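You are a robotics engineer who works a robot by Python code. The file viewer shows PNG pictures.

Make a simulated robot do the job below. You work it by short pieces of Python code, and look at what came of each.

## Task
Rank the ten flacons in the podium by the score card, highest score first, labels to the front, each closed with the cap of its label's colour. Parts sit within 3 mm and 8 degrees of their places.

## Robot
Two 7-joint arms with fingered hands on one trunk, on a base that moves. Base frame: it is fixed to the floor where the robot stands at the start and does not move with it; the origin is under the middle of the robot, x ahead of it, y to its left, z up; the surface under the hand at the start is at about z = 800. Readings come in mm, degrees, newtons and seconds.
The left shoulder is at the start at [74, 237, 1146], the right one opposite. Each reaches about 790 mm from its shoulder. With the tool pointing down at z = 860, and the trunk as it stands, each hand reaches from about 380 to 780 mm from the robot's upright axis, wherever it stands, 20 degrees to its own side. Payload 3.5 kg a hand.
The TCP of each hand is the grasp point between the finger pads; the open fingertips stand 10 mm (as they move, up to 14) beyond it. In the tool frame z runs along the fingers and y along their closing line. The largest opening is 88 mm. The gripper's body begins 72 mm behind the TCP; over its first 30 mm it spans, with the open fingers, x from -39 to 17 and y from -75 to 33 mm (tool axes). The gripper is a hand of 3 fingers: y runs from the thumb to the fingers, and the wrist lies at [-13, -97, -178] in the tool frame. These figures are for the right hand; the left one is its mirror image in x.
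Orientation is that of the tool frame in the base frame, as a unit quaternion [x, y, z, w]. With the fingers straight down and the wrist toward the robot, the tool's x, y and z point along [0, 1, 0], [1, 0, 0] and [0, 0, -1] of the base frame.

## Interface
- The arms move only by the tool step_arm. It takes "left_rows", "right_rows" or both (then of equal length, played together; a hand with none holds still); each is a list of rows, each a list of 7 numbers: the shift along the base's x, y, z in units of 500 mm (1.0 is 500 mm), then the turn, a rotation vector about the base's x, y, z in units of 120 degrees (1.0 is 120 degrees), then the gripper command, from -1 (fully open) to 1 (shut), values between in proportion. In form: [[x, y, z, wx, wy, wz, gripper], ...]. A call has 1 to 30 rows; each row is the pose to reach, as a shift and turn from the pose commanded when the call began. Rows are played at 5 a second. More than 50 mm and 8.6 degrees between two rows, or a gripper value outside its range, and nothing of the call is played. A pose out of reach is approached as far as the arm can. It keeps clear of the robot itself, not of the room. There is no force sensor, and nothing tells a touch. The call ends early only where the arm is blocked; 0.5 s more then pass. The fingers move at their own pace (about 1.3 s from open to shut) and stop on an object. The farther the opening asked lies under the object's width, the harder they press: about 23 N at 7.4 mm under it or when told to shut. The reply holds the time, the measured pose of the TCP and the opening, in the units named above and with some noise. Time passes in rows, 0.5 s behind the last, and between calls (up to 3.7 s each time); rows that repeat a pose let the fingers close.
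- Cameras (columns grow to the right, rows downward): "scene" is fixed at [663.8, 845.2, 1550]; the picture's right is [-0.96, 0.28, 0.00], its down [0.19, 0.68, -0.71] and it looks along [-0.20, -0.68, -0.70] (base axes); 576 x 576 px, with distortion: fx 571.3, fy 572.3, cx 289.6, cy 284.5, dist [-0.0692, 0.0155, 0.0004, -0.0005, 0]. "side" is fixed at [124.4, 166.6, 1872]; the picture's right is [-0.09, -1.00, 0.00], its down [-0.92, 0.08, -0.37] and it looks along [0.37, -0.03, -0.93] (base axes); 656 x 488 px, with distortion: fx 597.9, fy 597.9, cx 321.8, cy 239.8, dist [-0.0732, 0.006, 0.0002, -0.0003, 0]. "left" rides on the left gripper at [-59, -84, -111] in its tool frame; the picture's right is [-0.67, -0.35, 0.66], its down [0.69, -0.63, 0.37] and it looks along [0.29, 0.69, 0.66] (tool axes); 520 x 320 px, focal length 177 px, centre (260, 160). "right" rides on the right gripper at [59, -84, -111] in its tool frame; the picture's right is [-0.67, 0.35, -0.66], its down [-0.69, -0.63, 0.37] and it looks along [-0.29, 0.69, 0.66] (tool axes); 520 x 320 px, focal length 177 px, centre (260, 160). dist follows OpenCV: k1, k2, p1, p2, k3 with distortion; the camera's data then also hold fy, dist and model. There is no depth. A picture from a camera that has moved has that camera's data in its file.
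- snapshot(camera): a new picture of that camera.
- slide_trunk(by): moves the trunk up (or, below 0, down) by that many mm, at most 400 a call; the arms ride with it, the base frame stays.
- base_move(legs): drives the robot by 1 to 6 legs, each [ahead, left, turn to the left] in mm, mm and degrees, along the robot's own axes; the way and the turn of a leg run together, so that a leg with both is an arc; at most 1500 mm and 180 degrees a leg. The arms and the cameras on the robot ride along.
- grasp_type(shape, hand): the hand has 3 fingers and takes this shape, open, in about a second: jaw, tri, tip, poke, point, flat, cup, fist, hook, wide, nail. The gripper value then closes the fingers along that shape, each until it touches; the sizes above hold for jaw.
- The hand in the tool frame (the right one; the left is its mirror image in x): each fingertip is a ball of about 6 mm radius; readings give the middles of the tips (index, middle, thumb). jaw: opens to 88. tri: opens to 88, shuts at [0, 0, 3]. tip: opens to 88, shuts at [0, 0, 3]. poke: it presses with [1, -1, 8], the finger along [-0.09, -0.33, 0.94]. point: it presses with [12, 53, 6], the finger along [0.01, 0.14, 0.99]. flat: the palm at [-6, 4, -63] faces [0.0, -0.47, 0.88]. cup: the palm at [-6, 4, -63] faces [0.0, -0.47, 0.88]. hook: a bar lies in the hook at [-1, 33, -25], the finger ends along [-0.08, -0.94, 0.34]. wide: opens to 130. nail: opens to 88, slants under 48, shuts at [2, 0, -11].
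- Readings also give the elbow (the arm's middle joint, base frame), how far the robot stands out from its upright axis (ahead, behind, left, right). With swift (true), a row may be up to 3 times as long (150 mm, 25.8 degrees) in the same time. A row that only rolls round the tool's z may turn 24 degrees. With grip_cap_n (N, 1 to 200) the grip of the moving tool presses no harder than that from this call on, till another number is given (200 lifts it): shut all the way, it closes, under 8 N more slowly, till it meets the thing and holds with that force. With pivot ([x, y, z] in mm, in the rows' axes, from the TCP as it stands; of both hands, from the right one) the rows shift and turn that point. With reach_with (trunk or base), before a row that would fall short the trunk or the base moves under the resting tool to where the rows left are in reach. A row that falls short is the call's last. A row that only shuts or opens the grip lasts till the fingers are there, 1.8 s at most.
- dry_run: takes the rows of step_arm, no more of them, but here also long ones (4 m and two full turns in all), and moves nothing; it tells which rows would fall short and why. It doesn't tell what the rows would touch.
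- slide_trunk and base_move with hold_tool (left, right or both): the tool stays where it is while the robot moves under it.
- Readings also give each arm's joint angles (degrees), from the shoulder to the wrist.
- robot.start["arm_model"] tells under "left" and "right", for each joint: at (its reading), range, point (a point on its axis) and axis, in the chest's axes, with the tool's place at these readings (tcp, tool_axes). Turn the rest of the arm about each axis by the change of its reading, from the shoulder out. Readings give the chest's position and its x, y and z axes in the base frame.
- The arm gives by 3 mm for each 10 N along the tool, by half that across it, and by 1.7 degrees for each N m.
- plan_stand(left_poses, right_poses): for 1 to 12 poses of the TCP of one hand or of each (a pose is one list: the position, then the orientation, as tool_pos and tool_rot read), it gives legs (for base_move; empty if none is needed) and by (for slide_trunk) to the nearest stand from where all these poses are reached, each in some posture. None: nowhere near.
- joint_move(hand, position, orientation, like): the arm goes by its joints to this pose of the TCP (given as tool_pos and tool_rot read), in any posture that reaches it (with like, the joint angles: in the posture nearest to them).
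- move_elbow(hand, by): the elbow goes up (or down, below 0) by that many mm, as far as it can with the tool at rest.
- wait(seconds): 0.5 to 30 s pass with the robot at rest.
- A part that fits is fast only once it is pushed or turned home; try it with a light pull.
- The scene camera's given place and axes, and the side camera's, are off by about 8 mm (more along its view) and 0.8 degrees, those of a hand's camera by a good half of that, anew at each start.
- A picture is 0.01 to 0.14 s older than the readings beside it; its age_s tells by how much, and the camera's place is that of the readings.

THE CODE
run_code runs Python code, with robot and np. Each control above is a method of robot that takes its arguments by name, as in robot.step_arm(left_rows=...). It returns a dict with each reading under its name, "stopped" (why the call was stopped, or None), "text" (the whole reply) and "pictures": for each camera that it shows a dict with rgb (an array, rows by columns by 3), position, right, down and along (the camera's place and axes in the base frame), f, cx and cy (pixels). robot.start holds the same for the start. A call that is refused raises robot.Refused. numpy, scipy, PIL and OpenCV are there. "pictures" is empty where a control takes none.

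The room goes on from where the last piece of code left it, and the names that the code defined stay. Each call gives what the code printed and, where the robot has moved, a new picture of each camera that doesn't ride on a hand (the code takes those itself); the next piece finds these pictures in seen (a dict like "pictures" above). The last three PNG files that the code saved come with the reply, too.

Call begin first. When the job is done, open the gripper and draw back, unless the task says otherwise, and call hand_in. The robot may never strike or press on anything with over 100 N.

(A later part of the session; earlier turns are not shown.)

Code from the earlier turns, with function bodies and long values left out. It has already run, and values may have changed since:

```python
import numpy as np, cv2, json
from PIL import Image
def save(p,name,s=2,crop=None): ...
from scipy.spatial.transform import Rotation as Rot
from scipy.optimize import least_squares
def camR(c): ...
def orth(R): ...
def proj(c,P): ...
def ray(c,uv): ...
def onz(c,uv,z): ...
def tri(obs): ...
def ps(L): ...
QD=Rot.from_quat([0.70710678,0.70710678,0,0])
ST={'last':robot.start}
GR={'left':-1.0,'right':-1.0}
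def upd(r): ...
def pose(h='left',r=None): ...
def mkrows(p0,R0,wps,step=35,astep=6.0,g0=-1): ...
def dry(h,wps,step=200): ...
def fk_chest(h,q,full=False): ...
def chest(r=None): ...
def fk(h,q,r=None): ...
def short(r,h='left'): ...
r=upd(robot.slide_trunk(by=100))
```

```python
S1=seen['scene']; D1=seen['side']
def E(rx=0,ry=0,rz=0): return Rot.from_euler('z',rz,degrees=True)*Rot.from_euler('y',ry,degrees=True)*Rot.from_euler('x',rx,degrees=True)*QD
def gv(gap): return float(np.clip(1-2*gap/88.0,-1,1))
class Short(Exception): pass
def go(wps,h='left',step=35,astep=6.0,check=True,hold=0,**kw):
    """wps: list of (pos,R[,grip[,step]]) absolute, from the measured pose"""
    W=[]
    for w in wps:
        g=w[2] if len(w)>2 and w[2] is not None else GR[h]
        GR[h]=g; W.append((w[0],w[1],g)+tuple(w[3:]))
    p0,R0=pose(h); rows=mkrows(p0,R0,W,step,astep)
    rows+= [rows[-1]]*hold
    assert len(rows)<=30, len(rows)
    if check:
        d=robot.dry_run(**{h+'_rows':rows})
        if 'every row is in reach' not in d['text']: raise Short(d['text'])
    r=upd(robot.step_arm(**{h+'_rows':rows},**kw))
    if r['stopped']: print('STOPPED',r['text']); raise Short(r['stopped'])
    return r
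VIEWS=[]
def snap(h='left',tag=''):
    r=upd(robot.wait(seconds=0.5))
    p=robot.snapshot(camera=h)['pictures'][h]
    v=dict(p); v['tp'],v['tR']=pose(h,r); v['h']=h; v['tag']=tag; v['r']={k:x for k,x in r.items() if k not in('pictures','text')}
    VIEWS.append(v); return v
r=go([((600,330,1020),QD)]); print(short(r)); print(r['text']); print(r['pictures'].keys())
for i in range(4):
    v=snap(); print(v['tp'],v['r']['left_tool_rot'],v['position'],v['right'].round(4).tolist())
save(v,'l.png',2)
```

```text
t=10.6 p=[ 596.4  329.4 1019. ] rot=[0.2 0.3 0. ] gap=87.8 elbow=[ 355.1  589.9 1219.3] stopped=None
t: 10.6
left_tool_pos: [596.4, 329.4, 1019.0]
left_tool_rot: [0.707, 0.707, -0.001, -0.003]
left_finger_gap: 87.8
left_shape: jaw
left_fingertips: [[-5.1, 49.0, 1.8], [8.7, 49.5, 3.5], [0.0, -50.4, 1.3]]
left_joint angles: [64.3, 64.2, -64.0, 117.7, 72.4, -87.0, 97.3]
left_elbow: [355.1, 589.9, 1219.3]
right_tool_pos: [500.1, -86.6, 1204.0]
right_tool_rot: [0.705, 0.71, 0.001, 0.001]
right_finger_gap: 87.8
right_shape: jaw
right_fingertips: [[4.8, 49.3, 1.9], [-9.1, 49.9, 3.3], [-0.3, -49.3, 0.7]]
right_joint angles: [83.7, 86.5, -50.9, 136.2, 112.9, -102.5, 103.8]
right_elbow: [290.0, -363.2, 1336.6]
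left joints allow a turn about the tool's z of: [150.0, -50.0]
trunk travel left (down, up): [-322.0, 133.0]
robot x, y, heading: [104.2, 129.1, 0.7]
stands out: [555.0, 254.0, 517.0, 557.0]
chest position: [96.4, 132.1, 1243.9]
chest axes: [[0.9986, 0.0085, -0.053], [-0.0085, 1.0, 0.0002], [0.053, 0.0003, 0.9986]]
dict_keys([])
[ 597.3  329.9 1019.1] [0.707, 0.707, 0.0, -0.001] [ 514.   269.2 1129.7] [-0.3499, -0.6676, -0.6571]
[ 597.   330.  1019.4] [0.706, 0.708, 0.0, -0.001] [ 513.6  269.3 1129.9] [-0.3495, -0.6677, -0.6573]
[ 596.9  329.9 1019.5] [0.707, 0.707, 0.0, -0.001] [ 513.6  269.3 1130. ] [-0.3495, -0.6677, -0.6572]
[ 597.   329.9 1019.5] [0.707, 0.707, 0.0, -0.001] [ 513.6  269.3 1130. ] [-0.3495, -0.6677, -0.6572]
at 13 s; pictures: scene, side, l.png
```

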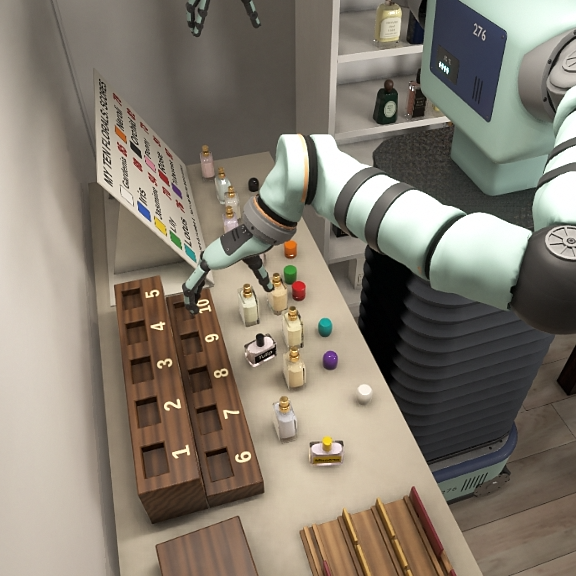

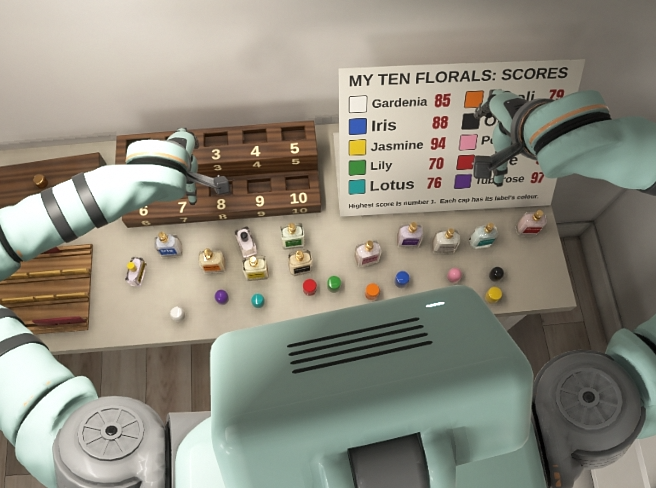

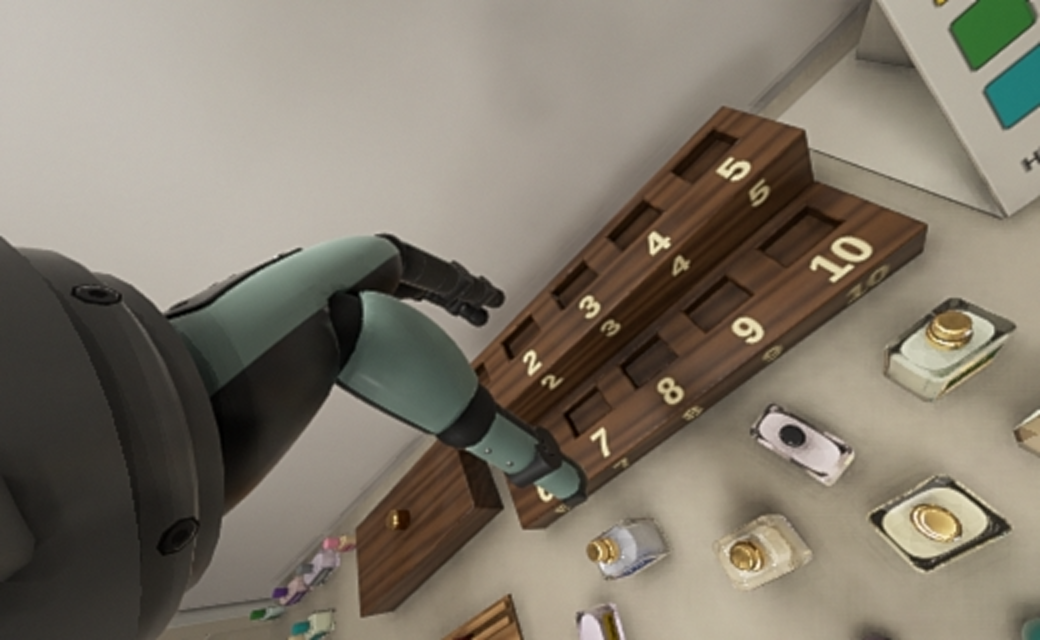

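```python
CAL=[VIEWS[-1]]
poses=[((660,330,990),E()),((690,420,980),E()),((680,500,980),E(0,0,0)),((660,480,1000),E(0,0,-35)),((680,380,1000),E(0,0,-50)),
((640,300,1000),E(0,0,-25)),((660,260,990),E(0,0,0)),((660,330,1000),E(0,0,30)),((640,420,1000),E(0,0,45)),((660,400,1000),E(0,18,0)),
((640,400,980),E(0,-25,0)),((640,330,990),E(-22,0,0)),((640,400,990),E(22,0,0)),((600,450,1000),E(-15,-15,-15))]
for p,R in poses:
    try:
        r=go([(p,R)]); v=snap(tag='cal'); CAL.append(v); print(short(ST['last']))
    except Short as e: print('skip',p,str(e)[:200])
def mosaic(ims,cols,name,s=1):
    ims=[cv2.resize(i,None,fx=s,fy=s,interpolation=cv2.INTER_CUBIC) if s!=1 else i for i in ims]
    h=max(i.shape[0] for i in ims); w=max(i.shape[1] for i in ims)
    rows=(len(ims)+cols-1)//cols; M=np.zeros((rows*h,cols*w,3),np.uint8)
    for k,i in enumerate(ims): M[k//cols*h:k//cols*h+i.shape[0],k%cols*w:k%cols*w+i.shape[1]]=i
    Image.fromarray(M).save(name)
mosaic([v['rgb'] for v in CAL],3,'m.png')
```

```text
t=14.7 p=[663.  328.4 991.4] rot=[-0.1  0.1  0.1] gap=87.8 elbow=[ 380.1  559.3 1195.3] stopped=None
t=16.8 p=[687.4 421.8 981.2] rot=[-0.1  0.1  0.1] gap=87.8 elbow=[ 350.5  587.3 1204.4] stopped=None
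t=18.4 p=[681.3 500.5 980.3] rot=[-0.1  0.1  0.1] gap=87.8 elbow=[ 315.6  615.3 1213.9] stopped=None
t=20.4 p=[ 659.   480.6 1000. ] rot=[  0.2  -0.3 -35.1] gap=87.8 elbow=[ 307.5  623.1 1214.7] stopped=None
t=22.0 p=[681.3 377.7 998.7] rot=[  0.2   0.5 -50.1] gap=87.8 elbow=[ 365.7  576.4 1199.5] stopped=None
t=23.9 p=[ 641.2  301.3 1002.2] rot=[ -0.2  -0.5 -25.3] gap=87.8 elbow=[ 369.3  570.9 1211.6] stopped=None
t=26.1 p=[659.7 260.6 990.1] rot=[-0.1  0.2  0.2] gap=87.8 elbow=[ 407.5  514.9 1201.7] stopped=None
t=28.0 p=[658.2 329.5 999.1] rot=[ 0.1  0.1 30.4] gap=87.8 elbow=[ 402.   526.5 1210.9] stopped=None
t=29.7 p=[ 640.   422.9 1001.9] rot=[ 0.2 -0.4 44.7] gap=87.8 elbow=[ 369.5  573.3 1222.6] stopped=None
t=32.6 p=[661.4 395.8 998.4] rot=[-0.2 18.1  0.1] gap=87.8 elbow=[ 377.1  558.4 1212.8] stopped=None
t=35.1 p=[639.7 400.8 979.1] rot=[  0.2 -25.    0.1] gap=87.8 elbow=[ 284.5  619.  1154.3] stopped=None
t=37.1 p=[638.3 330.1 991. ] rot=[-22.   0.   0.] gap=87.8 elbow=[ 326.6  600.7 1187.6] stopped=None
t=39.7 p=[641.2 399.8 988.8] rot=[21.9 -0.1 -0.2] gap=87.8 elbow=[ 370.9  569.1 1212.5] stopped=None
t=43.1 p=[ 598.3  450.2 1000.3] rot=[-16.8 -12.8 -16.5] gap=87.8 elbow=[ 243.7  652.5 1260.2] stopped=None
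at 43 s; pictures: scene, side, m.png
```

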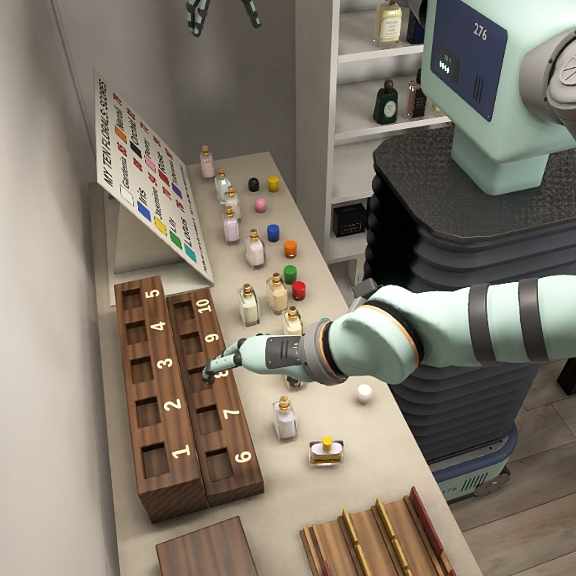

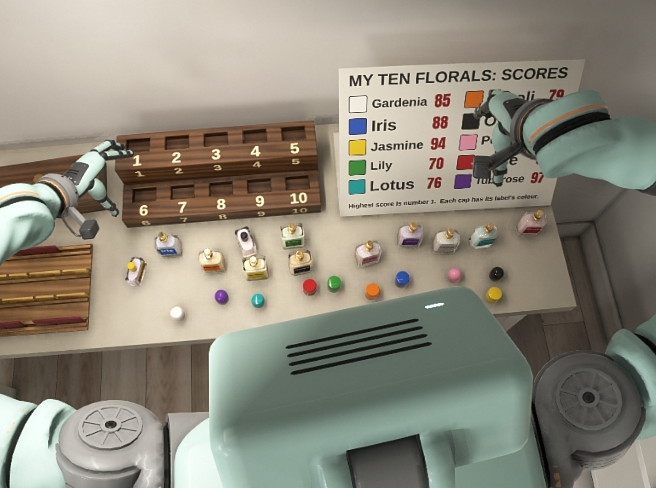

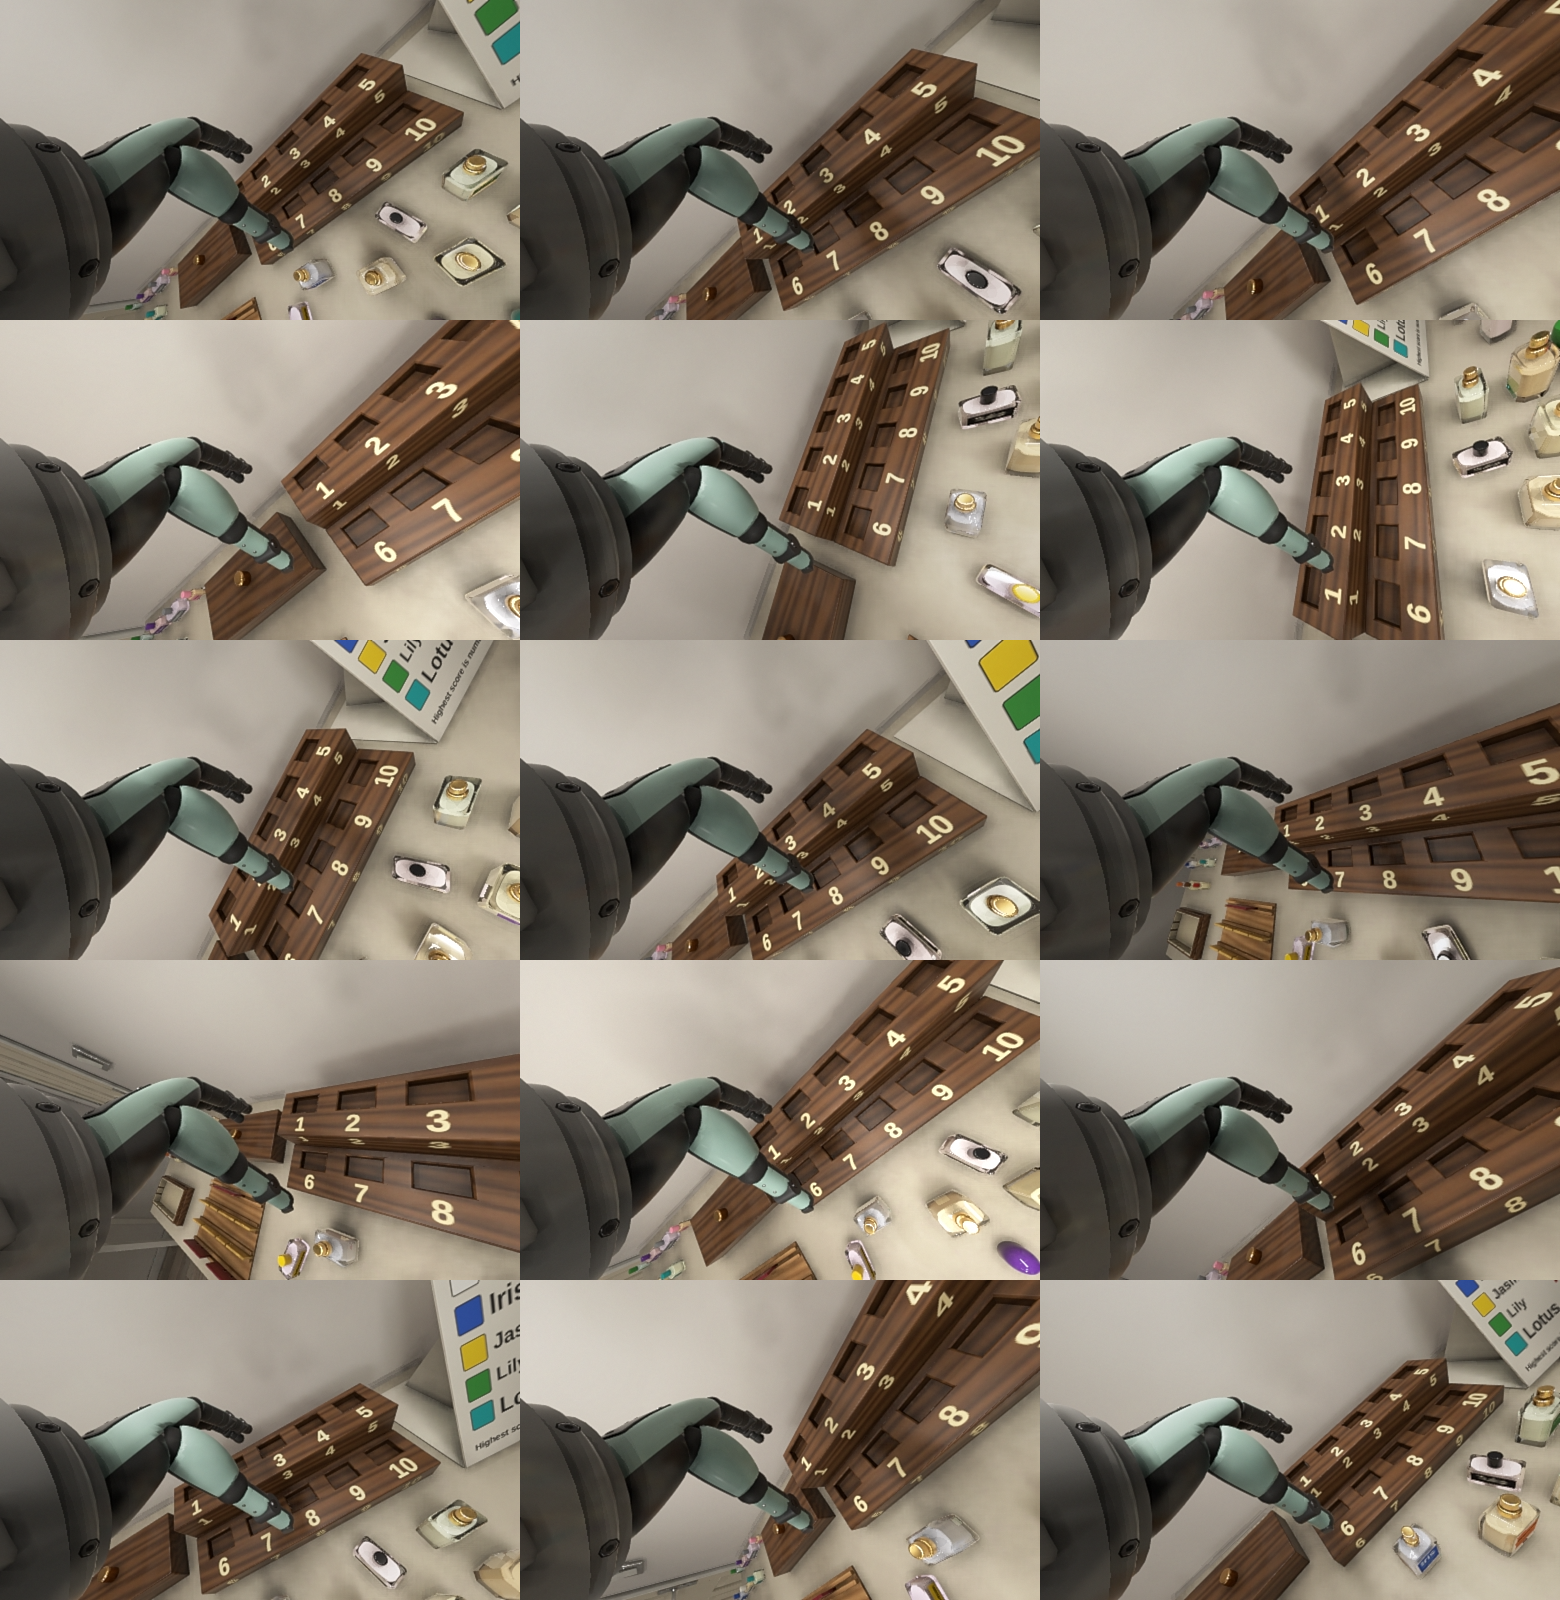

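```python
v0={5:(367,85),4:(329,121),3:(295,153),2:(265,181),10:(421,129),9:(374,164),8:(335,196),7:(300,221)}
v4={5:(349,25),4:(337,60),3:(324,98),2:(309,140),1:(293,186),10:(410,32),9:(400,71),8:(388,112),7:(375,158),6:(361,208)}
DG={}
for k in v0:
    P,e=tri([(CAL[0],v0[k]),(CAL[4],v4[k])]); DG[k]=P; print(k,P,np.round(e,1))
DG[1]=2*DG[2]-DG[3]; DG[6]=2*DG[7]-DG[8]
def rect(c,org,ex,ey,W,H,res,im=None,interp=cv2.INTER_CUBIC):
    """image of the plane org+u*ex+v*ey, u in +-W/2 (columns), v in +-H/2 (rows)"""
    nu=int(round(W/res))+1; nv=int(round(H/res))+1
    u=(np.arange(nu)-(nu-1)/2)*res; v=(np.arange(nv)-(nv-1)/2)*res
    U,V=np.meshgrid(u,v); P=np.array(org)+U[...,None]*np.array(ex)+V[...,None]*np.array(ey)
    uv=proj(c,P.reshape(-1,3)).reshape(nv,nu,2).astype(np.float32)
    out=cv2.remap(c['rgb'] if im is None else im,uv[...,0],uv[...,1],interp)
    return out,P,uv
EX=np.array([0,-1.,0]); EY=np.array([-1.,0,0])
ims=[]
for v in CAL:
    ims.append(np.hstack([rect(v,DG[k],EX,EY,48,44,0.5)[0] for k in range(1,11)]))
mosaic(ims,1,'m.png')
```

```text
5 [705.5 164.2 896.2] [0.9 0.8]
4 [707.4 234.4 894.8] [0.8 0.8]
3 [707.5 307.8 895.9] [0.8 0.9]
2 [708.3 381.9 897.1] [0.7 0.8]
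10 [629.1 163.6 843.1] [0.7 0.7]
9 [630.6 236.1 842.6] [1.6 1.7]
8 [629.9 309.7 845.7] [0.4 0.4]
7 [631.9 382.2 847.4] [1.  1.4]
at 43 s; pictures: m.png
```

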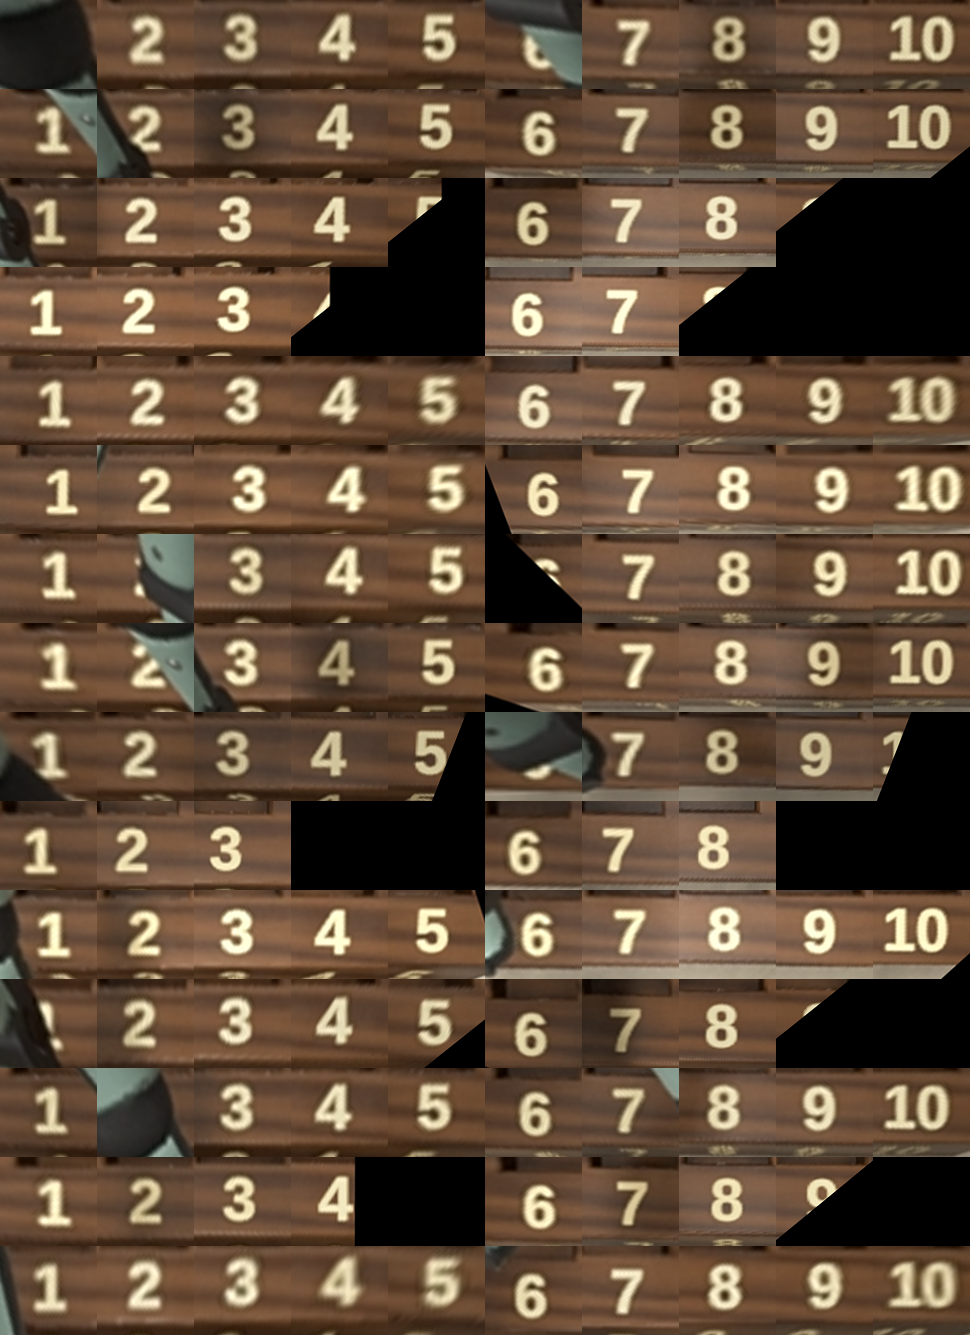

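```python
def digit_obs(c,P):
    im,PP,uv=rect(c,P,EX,EY,52,40,0.25)
    b=cv2.GaussianBlur(im[...,1].astype(np.float32),(0,0),1)
    ctr=b[30:-30,40:-40]; lo=np.median(ctr); hi=np.percentile(ctr,98)
    m=(b>(lo+hi)/2).astype(np.uint8)
    n,lab,st,cen=cv2.connectedComponentsWithStats(m)
    sel=[i for i in range(1,n) if st[i,4]>600 and abs(cen[i,0]-104)<60 and abs(cen[i,1]-80)<35]
    if not sel: return None
    mm=np.isin(lab,sel); md=cv2.dilate(mm.astype(np.uint8),np.ones((9,9),np.uint8))>0
    w=np.clip((b-lo)/(hi-lo)-0.2,0,0.7)*md
    Pc=(PP*w[...,None]).sum((0,1))/w.sum()
    return proj(c,Pc)[0]
bad={0:[1,6],1:[1,2],2:[1,5,9,10],3:[4,5,8,9,10],4:[],5:[],6:[2,6],7:[2],8:[1,5,6,7,10],9:[4,5,9,10],10:[1,6],11:[1,9,10],12:[2],13:[4,5,9,10],14:[]}
OBS=[]
for i,v in enumerate(CAL):
    for k in range(1,11):
        if k in bad[i]: continue
        o=digit_obs(v,DG[k])
        if o is not None: OBS.append((i,k,o))
print(len(OBS))
def corr(c,d):
    R=orth(camR(c)); o=dict(c)
    o['position']=c['position']+R.T@d[:3]
    R2=Rot.from_rotvec(np.radians(d[3:6])).as_matrix().T@R
    o['right'],o['down'],o['along']=R2
    if len(d)>6: o['f']=c['f']*(1+d[6]/100)
    if len(d)>7: o['cx']=c['cx']+d[7]; o['cy']=c['cy']+d[8]
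    if len(d)>9: o['dist']=np.array([d[9]/100,0,0,0,0])
    return o
def ba(nd,perview=True):
    def res(x):
        d=x[:nd]; P=x[nd:nd+30].reshape(10,3); pv=x[nd+30:].reshape(-1,6)
        cs=[corr(corr(v,pv[i]) if perview else v,d) for i,v in enumerate(CAL)]
        r=[(proj(cs[i],P[k-1])[0]-o)/0.15 for i,k,o in OBS]
        return np.concatenate([np.ravel(r),(pv/np.array([.15,.15,.15,.04,.04,.04])).ravel()])
    x0=np.concatenate([np.zeros(nd),np.array([DG[k] for k in range(1,11)]).ravel(),np.zeros(6*len(CAL) if perview else 0)])
    s=least_squares(res,x0,loss='soft_l1')
    cov=np.linalg.inv(s.jac.T@s.jac); r=s.fun[:2*len(OBS)]*0.15
    print('nd',nd,'rms px',np.sqrt((r**2).mean()).round(3),'d',s.x[:nd].round(2).tolist(),'sd',np.sqrt(np.diag(cov))[:nd].round(2).tolist())
    return s.x
for nd,pv in[(6,False),(9,False),(10,False),(6,True),(9,True)]:
    x=ba(nd,pv); print(x[nd:nd+30].reshape(10,3)[[0,4,5,9]].tolist().__repr__()[:0], x[nd:nd+30].reshape(10,3)[[0,4,5,9]].round(1).tolist())
```

```text
115
nd 6 rms px 0.377 d [3.69, 3.39, -4.75, -0.5, 0.17, -0.48] sd [0.28, 0.31, 0.16, 0.06, 0.05, 0.04]
 [[701.9, 456.4, 892.5], [704.2, 161.1, 891.2], [625.0, 456.7, 838.4], [625.3, 159.9, 838.3]]
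nd 9 rms px 0.356 d [5.02, 2.76, -1.59, -0.43, 0.27, -0.48, -1.26, 1.31, -0.83] sd [0.37, 0.33, 0.64, 0.06, 0.08, 0.04, 0.21, 0.4, 0.23]
 [[701.7, 456.6, 892.6], [704.0, 161.3, 891.1], [625.0, 456.6, 838.6], [625.0, 159.9, 838.4]]
nd 10 rms px 0.355 d [4.92, 2.75, -1.85, -0.42, 0.3, -0.48, -1.19, 1.35, -0.87, 0.08] sd [0.4, 0.32, 0.73, 0.07, 0.09, 0.04, 0.24, 0.41, 0.24, 0.1]
 [[701.7, 456.6, 892.6], [704.1, 161.2, 891.1], [625.0, 456.6, 838.6], [625.0, 159.9, 838.2]]
nd 6 rms px 0.097 d [5.28, 4.22, -5.26, -0.36, -0.14, -0.52] sd [0.41, 0.4, 0.38, 0.07, 0.06, 0.07]
 [[701.7, 456.5, 891.9], [703.7, 161.7, 891.9], [624.9, 456.5, 837.9], [625.3, 160.0, 837.8]]
nd 9 rms px 0.096 d [5.86, 3.51, -4.47, -0.33, -0.13, -0.47, -0.28, 0.4, -0.57] sd [0.52, 0.51, 0.73, 0.08, 0.1, 0.07, 0.23, 0.38, 0.25]
 [[701.7, 456.5, 891.8], [703.8, 161.4, 891.4], [625.0, 456.5, 838.0], [625.4, 159.8, 837.2]]
at 43 s; pictures: none, as the robot has not moved
```

```python
def ba2(sp,sr):
    nd=6
    def cams(x):
        d=x[:nd]; pv=x[nd+30:].reshape(-1,6); cs=[]
        for i,v in enumerate(CAL):
            o=dict(v); Rw=Rot.from_rotvec(np.radians(pv[i,3:])).as_matrix()
            o['position']=v['tp']+pv[i,:3]+Rw@(v['position']-v['tp'])
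            o['right'],o['down'],o['along']=orth(camR(v))@Rw.T
            cs.append(corr(o,d))
        return cs
    def res(x):
        P=x[nd:nd+30].reshape(10,3); pv=x[nd+30:].reshape(-1,6); cs=cams(x)
        r=[(proj(cs[i],P[k-1])[0]-o)/0.1 for i,k,o in OBS]
        return np.concatenate([np.ravel(r),(pv/np.array([sp]*3+[sr]*3)).ravel()])
    x0=np.concatenate([np.zeros(nd),np.array([DG[k] for k in range(1,11)]).ravel(),np.zeros(6*len(CAL))])
    s=least_squares(res,x0); cov=np.linalg.inv(s.jac.T@s.jac); r=s.fun[:2*len(OBS)]*0.1
    print('rms px',np.sqrt((r**2).mean()).round(3),'d',s.x[:nd].round(2).tolist(),'sd',np.sqrt(np.diag(cov))[:nd].round(2).tolist())
    return s.x,cams(s.x)
x,cs=ba2(0.5,0.15)
print(x[6:36].reshape(10,3))
for v,p in zip(CAL,x[36:].reshape(-1,6)): print(v['tp'],p[:3],p[3:].round(2).tolist(),v['r']['left_joint angles'],v['age_s'])
```

```text
rms px 0.075 d [5.57, 3.98, -5.2, -0.41, -0.12, -0.53] sd [0.63, 0.55, 0.63, 0.11, 0.1, 0.1]
[[701.9 456.4 891.1]
 [702.8 382.4 891.1]
 [703.3 307.9 891.2]
 [703.1 234.  891.3]
 [703.8 161.2 891.5]
 [624.9 456.4 837.1]
 [627.8 382.  837.2]
 [625.4 308.4 837.2]
 [625.8 234.3 837.4]
 [625.3 159.5 837.3]]
[ 597.   329.9 1019.5] [-0.7  0.3  0.1] [0.01, 0.13, 0.04] [64.3, 64.1, -64.0, 117.6, 72.2, -86.8, 97.2] 0.038
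[663.  328.4 991.4] [-0.6  0.3 -0. ] [-0.15, -0.08, -0.06] [64.3, 55.6, -64.1, 99.6, 68.7, -78.7, 85.5] 0.021
[687.4 421.8 981.2] [ 0.2 -0.2  0.2] [0.02, 0.04, 0.01] [60.0, 62.3, -62.2, 90.2, 71.1, -64.5, 66.6] 0.027
[681.3 500.5 980.3] [0.1 0.  0. ] [0.11, 0.05, -0.01] [55.7, 69.9, -59.9, 86.7, 77.0, -56.1, 52.3] 0.049
[ 659.   480.6 1000. ] [-0.2  0.   0.7] [-0.04, 0.04, -0.0] [53.0, 71.2, -53.2, 83.2, 109.4, -55.5, -4.0] 0.021
[681.3 377.7 998.7] [ 0.2 -0.2  0.2] [-0.06, -0.06, 0.03] [61.2, 58.5, -56.5, 77.9, 112.2, -62.3, -9.8] 0.026
[ 641.2  301.3 1002.2] [ 0.2 -0.1 -1.4] [0.02, -0.03, -0.04] [64.5, 59.1, -64.9, 102.3, 75.4, -62.6, 54.9] 0.032
[659.7 260.6 990.1] [ 0.6 -0.   0.5] [0.0, -0.11, -0.07] [69.5, 46.6, -69.2, 97.5, 68.1, -83.9, 95.1] 0.022
[658.2 329.5 999.1] [-0.3  0.6  0.1] [0.04, 0.1, 0.04] [70.6, 49.6, -69.9, 97.6, 76.6, -104.9, 127.2] 0.028
[ 640.   422.9 1001.9] [ 0.3 -0.3  0.1] [-0.0, 0.15, -0.02] [67.2, 60.5, -69.0, 101.2, 80.3, -108.2, 136.1] 0.033
[661.4 395.8 998.4] [-0.   0.   0.2] [-0.02, -0.15, 0.01] [65.8, 56.6, -60.0, 82.9, 95.3, -87.1, 64.9] 0.025
[639.7 400.8 979.1] [ 0.7 -0.4  0.3] [-0.06, -0.04, -0.02] [37.9, 65.7, -52.3, 114.7, 23.2, -63.2, 95.4] 0.032
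[638.3 330.1 991. ] [ 0.1 -0.1 -0.4] [-0.02, -0.07, 0.1] [52.7, 64.0, -56.8, 103.9, 70.5, -53.9, 78.6] 0.022
[641.2 399.8 988.8] [ 0.  -0.2 -0.4] [-0.02, 0.01, 0.02] [66.5, 59.6, -71.1, 104.9, 66.1, -95.1, 87.6] 0.046
[ 598.3  450.2 1000.3] [-0.7  0.3 -0.3] [0.04, 0.15, -0.03] [51.8, 88.9, -70.8, 108.5, 78.5, -13.4, 34.4] 0.039
at 43 s; pictures: none, as the robot has not moved
```

```python
DL=x[:6].copy(); DGf={k:x[6:36].reshape(10,3)[k-1] for k in range(1,11)}; CALC=cs
st=np.array([v['rgb'] for v in CAL]).astype(np.float32)
sd=np.median(np.abs(st/st.mean((1,2,3),keepdims=True)-np.median(st/st.mean((1,2,3),keepdims=True),0)),0).mean(2)
HM=np.zeros((320,520),np.uint8)
cv2.fillPoly(HM,[np.array([(0,110),(85,148),(150,120),(195,112),(256,140),(250,168),(215,160),(245,195),(298,235),(292,258),(215,222),(170,200),(115,265),(85,320),(0,320)])],255)
def ortho(cams,org,W,H,res,ex=EX,ey=EY,mask=True):
    acc=0;ws=0;L=[]
    for c in cams:
        im,P,uv=rect(c,org,ex,ey,W,H,res)
        ok=(uv[...,0]>1)&(uv[...,0]<518)&(uv[...,1]>1)&(uv[...,1]<318)&(((P-c['position'])@c['along'])>10)
        if mask: ok&=cv2.remap(HM,uv[...,0],uv[...,1],cv2.INTER_NEAREST)==0
        J=np.abs(np.cross(np.gradient(uv,axis=0),np.gradient(uv,axis=1)))
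        w=ok*np.minimum(J,res*res*4)**2
        acc=acc+im*w[...,None]; ws=ws+w
    return (acc/np.maximum(ws,1e-12)[...,None]).astype(np.uint8),P
def grid(im,org,res,stepmm=10):
    im=im.copy(); H,W=im.shape[:2]
    for y in np.arange(np.ceil((org[1]-W/2*res)/stepmm)*stepmm,org[1]+W/2*res,stepmm):
        u=int(round((W-1)/2-(y-org[1])/res)); cv2.line(im,(u,0),(u,8),(0,255,255),1)
        if y%(2*stepmm)==0: cv2.putText(im,str(int(y)),(u-12,20),0,0.4,(0,255,255),1)
    for x_ in np.arange(np.ceil((org[0]-H/2*res)/stepmm)*stepmm,org[0]+H/2*res,stepmm):
        v=int(round((H-1)/2-(x_-org[0])/res)); cv2.line(im,(0,v),(8,v),(0,255,255),1); cv2.putText(im,str(int(x_)),(10,v+4),0,0.4,(0,255,255),1)
    return im
gam=lambda im:(255*(im/255.)**0.6).astype(np.uint8)
ob,Pb=ortho(CALC,(725,308,891),400,100,0.25); of,Pf=ortho(CALC,(648,308,837),400,100,0.25)
Image.fromarray(np.vstack([grid(gam(ob),(725,308),0.25),grid(gam(of),(648,308),0.25)])).save('m.png')
```

```text
at 43 s; pictures: m.png
```

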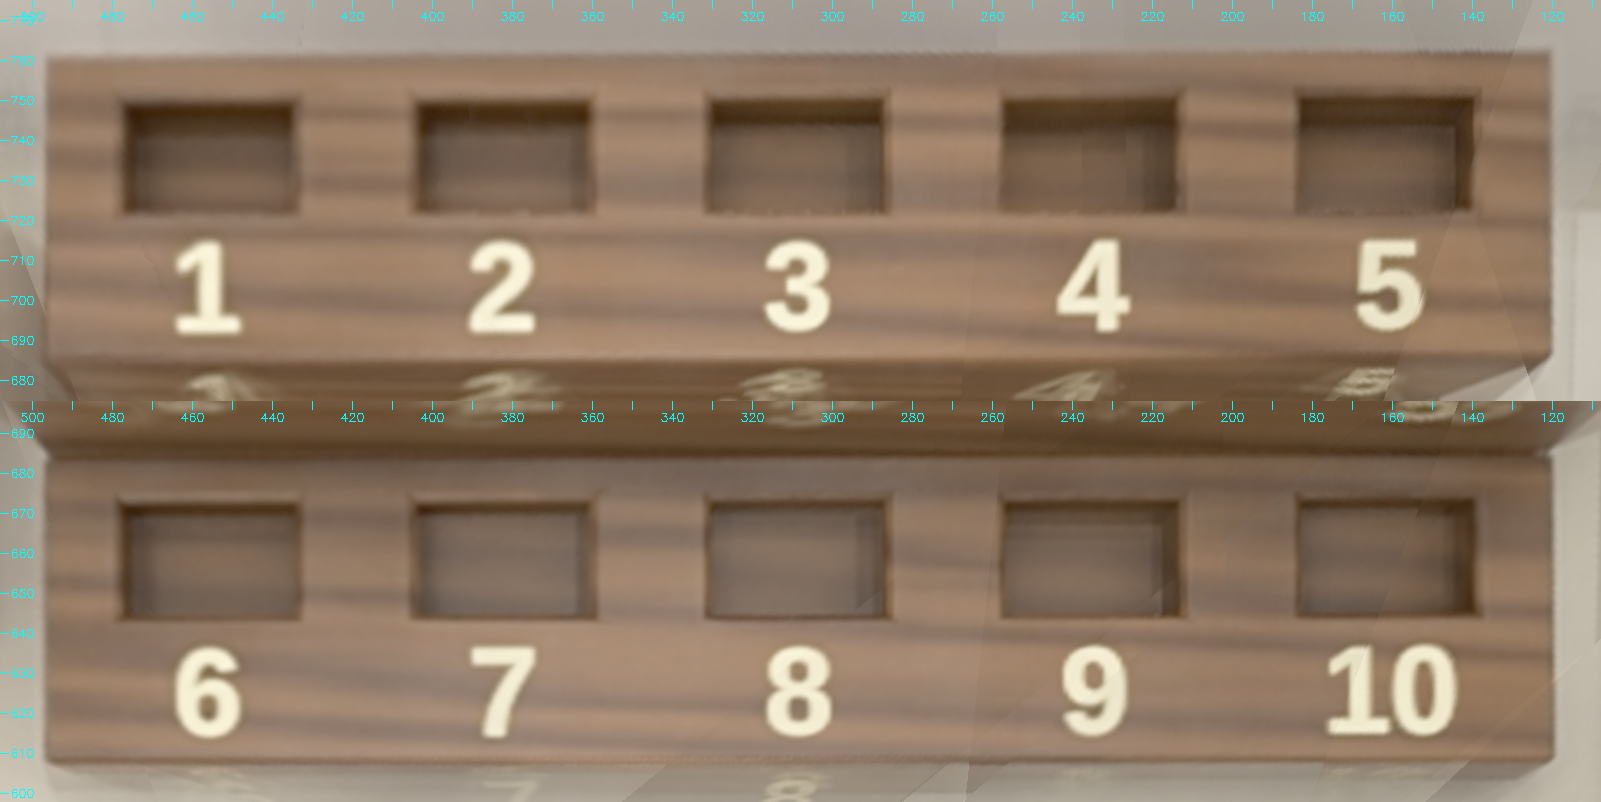

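```python
ims=[]
for k in (1,3,5): ims.append(grid(gam(ortho(CALC,(736,455.8-73.6*(k-1),891),64,48,0.125)[0]),(736,455.8-73.6*(k-1)),0.125,5))
for k in (1,3,5): ims.append(grid(gam(ortho(CALC,(659,455.8-73.6*(k-1),837),64,48,0.125)[0]),(659,455.8-73.6*(k-1)),0.125,5))
mosaic(ims,3,'m.png')
def cam(v): return corr(v,DL if v['h']=='left' else DR)
LOOK=[]
for p,R in [((590,480,950),E(0,-10,-15)),((560,400,950),E(0,-20,0)),((540,330,950),E(0,-25,0)),((540,250,950),E(0,-25,0))]:
    try:
        r=go([(p,R)]); v=snap(tag='look'); LOOK.append(v); print(short(ST['last']))
    except Short as e: print('skip',p,str(e)[:300])
mosaic([v['rgb'] for v in LOOK],2,'l.png',1.7)
```

```text
t=44.6 p=[592.5 481.4 950.1] rot=[ -1.3  -9.6 -15.2] gap=87.8 elbow=[ 242.3  655.7 1230.1] stopped=None
t=46.4 p=[558.8 397.1 952.1] rot=[  0.1 -20.    0.1] gap=87.8 elbow=[ 236.   639.2 1136.4] stopped=None
t=48.2 p=[538.  330.7 946.9] rot=[  0.2 -25.2   0. ] gap=87.8 elbow=[ 241.7  600.5 1077. ] stopped=None
t=49.7 p=[543.5 251.5 951.9] rot=[ -0.1 -24.9   0.1] gap=87.8 elbow=[ 271.5  528.5 1025.2] stopped=None
at 50 s; pictures: scene, side, m.png, l.png
```

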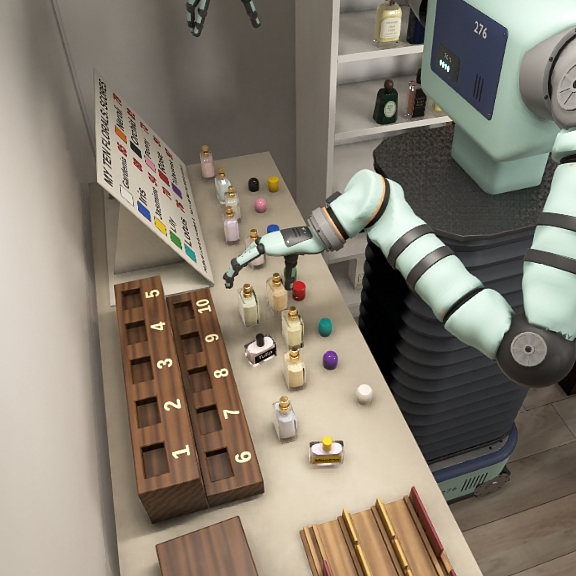

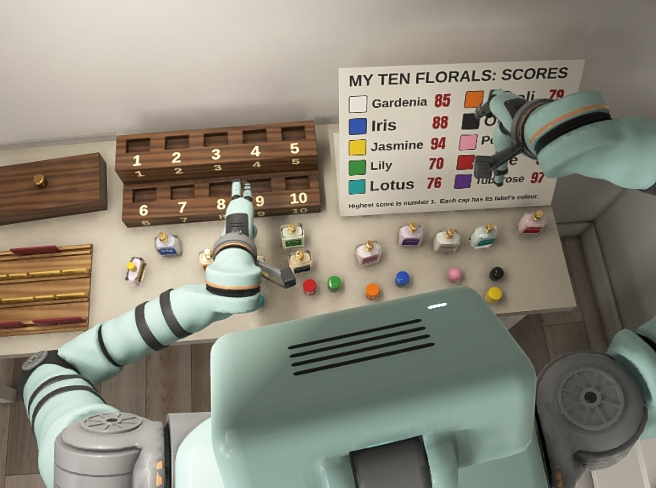

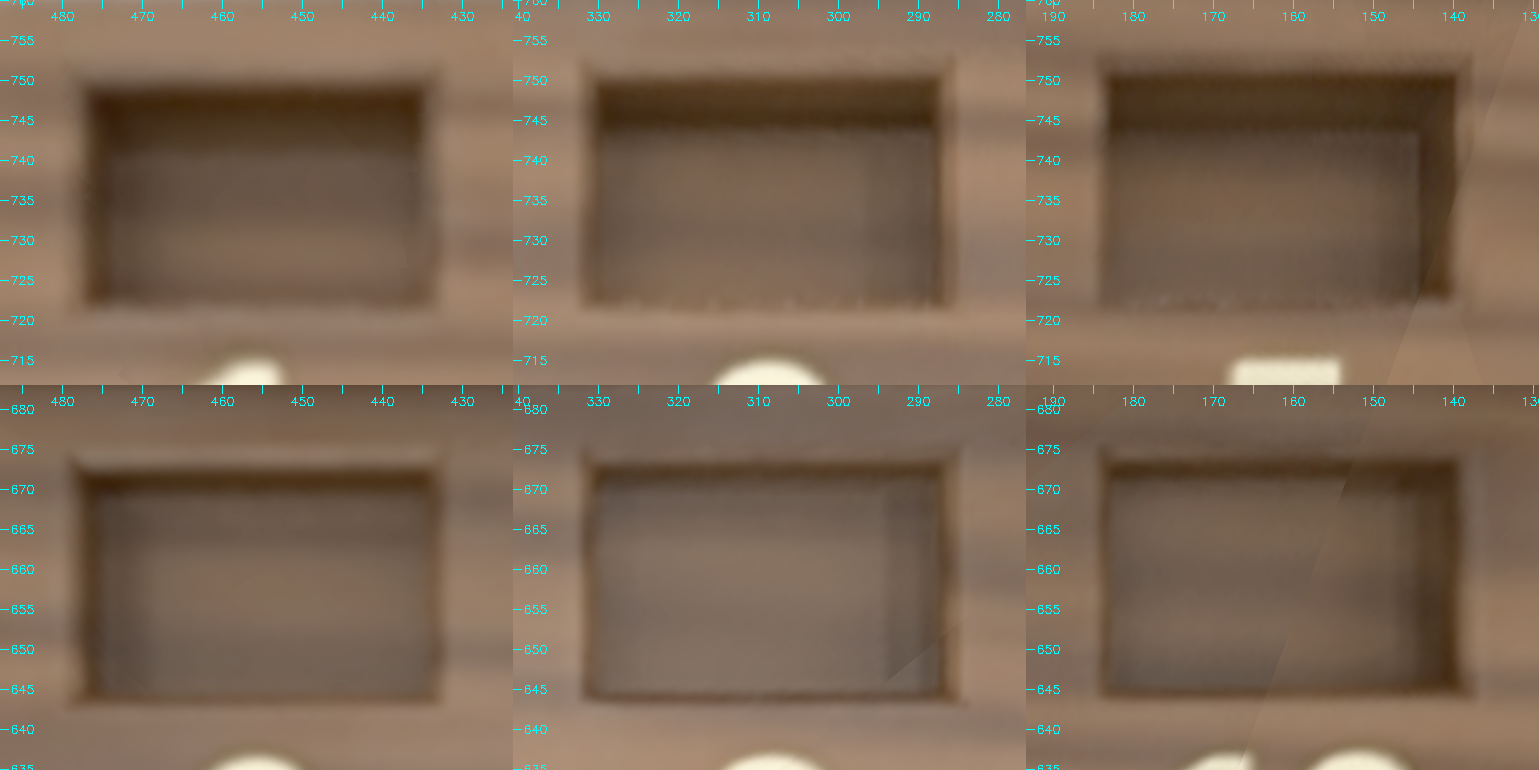

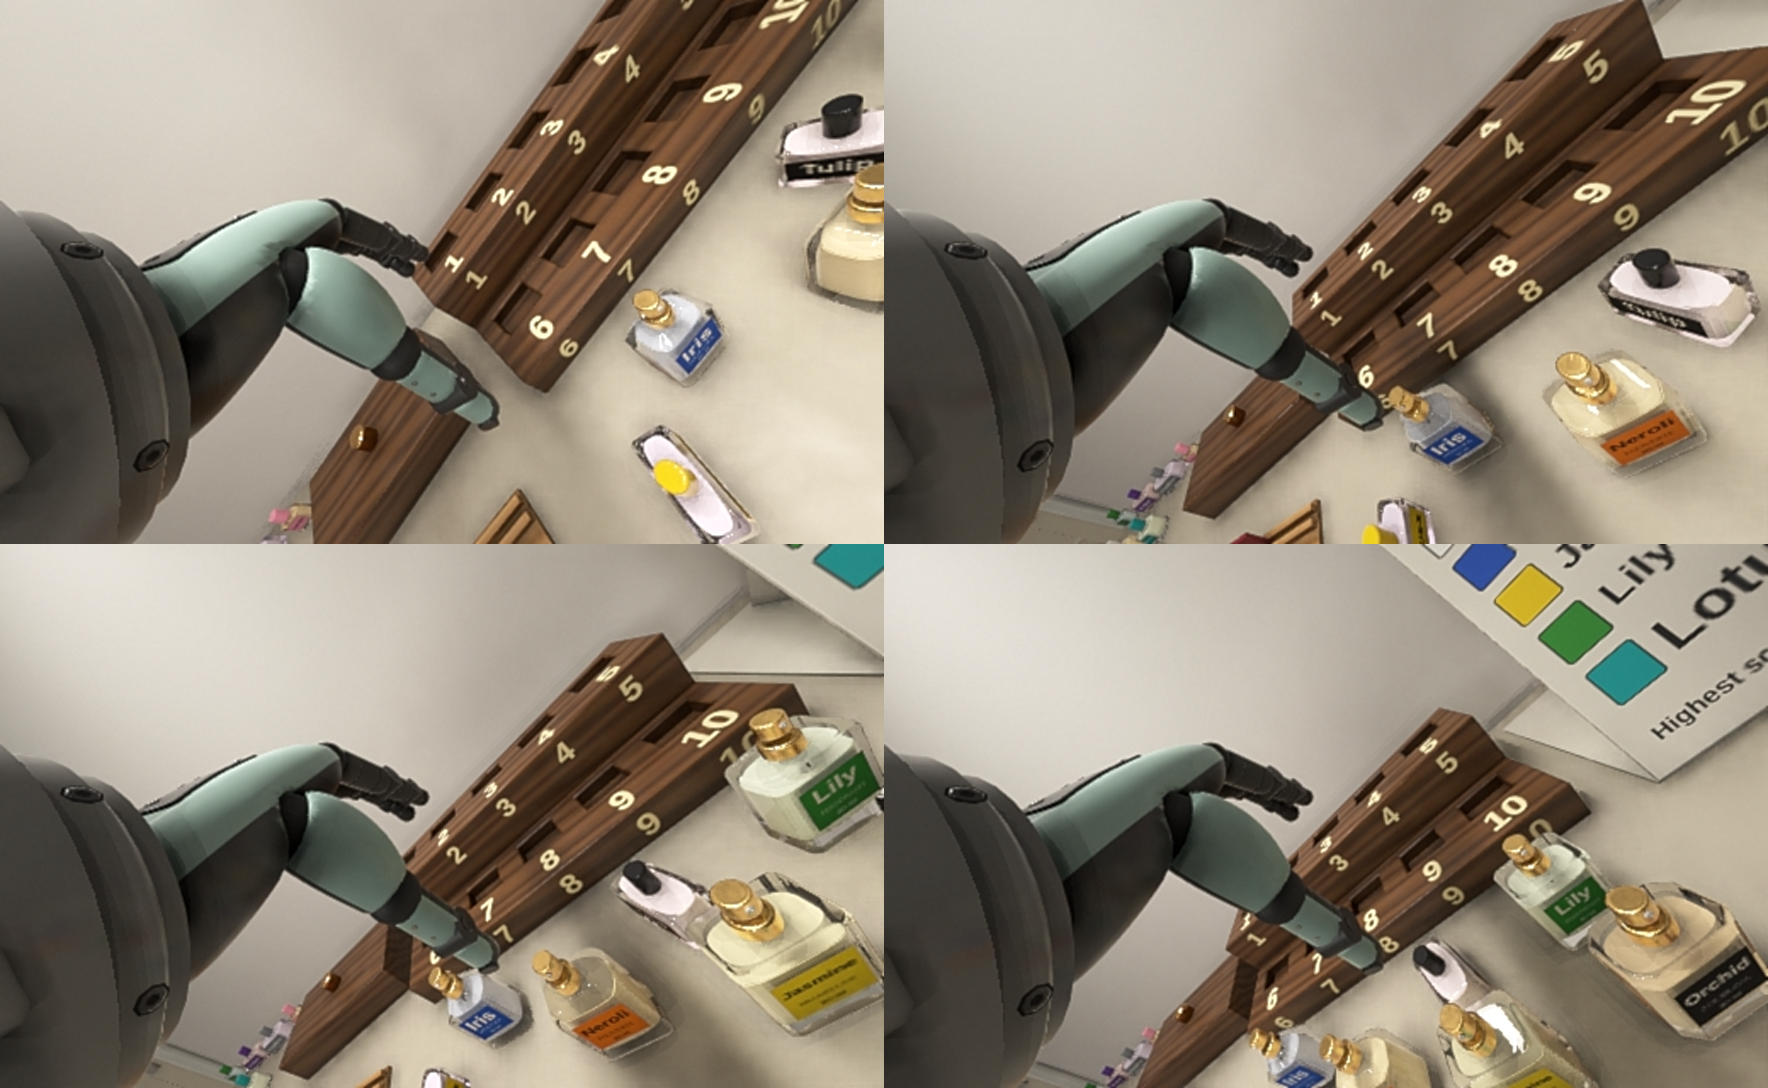

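```python
SLOT={}
for k in range(5):
    SLOT[k+1]=np.array([735.7+0.3*k,455.7-73.55*k,891.0]); SLOT[k+6]=np.array([658.2+0.27*k,455.6-73.55*k,837.0])
ALL=CALC+[cam(v) for v in LOOK]
def vis(c,P,m=10):
    uv=proj(c,P)[0]
    return ((np.array(P)-c['position'])@c['along']>20) and m<uv[0]<c['rgb'].shape[1]-m and m<uv[1]<c['rgb'].shape[0]-m and (c['rgb'].shape[0]!=320 or HM[int(uv[1]),int(uv[0])]==0)
def ticks(im,res,stepmm=5,lab=''):
    im=im.copy(); H,W=im.shape[:2]; cu,cv_=(W-1)/2,(H-1)/2
    for k in range(-20,21):
        u=int(round(cu+k*stepmm/res)); v=int(round(cv_+k*stepmm/res)); L=12 if k==0 else (7 if k%2==0 else 4)
        if 0<=u<W: cv2.line(im,(u,0),(u,L),(255,0,0),1); cv2.line(im,(u,H-1),(u,H-1-L),(255,0,0),1)
        if 0<=v<H: cv2.line(im,(0,v),(L,v),(255,0,0),1); cv2.line(im,(W-1,v),(W-1-L,v),(255,0,0),1)
    cv2.drawMarker(im,(int(cu),int(cv_)),(255,0,0),cv2.MARKER_CROSS,7,1)
    if lab: cv2.putText(im,lab,(14,26),0,0.45,(0,0,255),1)
    return im
FL={'Iris':(546,405),'Neroli':(510,329),'Jasmine':(497,250),'Lily':(548,176),'Orchid':(496,168)}
ims=[]
for n in ['Iris','Neroli','Jasmine','Lily']:
    P=(*FL[n],878); L=[(np.linalg.norm(c['position']-P),i) for i,c in enumerate(ALL) if vis(c,P)]
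    L=sorted(L)[:7]; row=[ticks(rect(ALL[i],P,EX,EY,44,44,0.2)[0],0.2,5,f'{n} {i}') for _,i in L]
    row+=[np.zeros_like(row[0])]*(7-len(row)); ims+=row
mosaic(ims,7,'m.png')
```

```text
at 50 s; pictures: m.png
```

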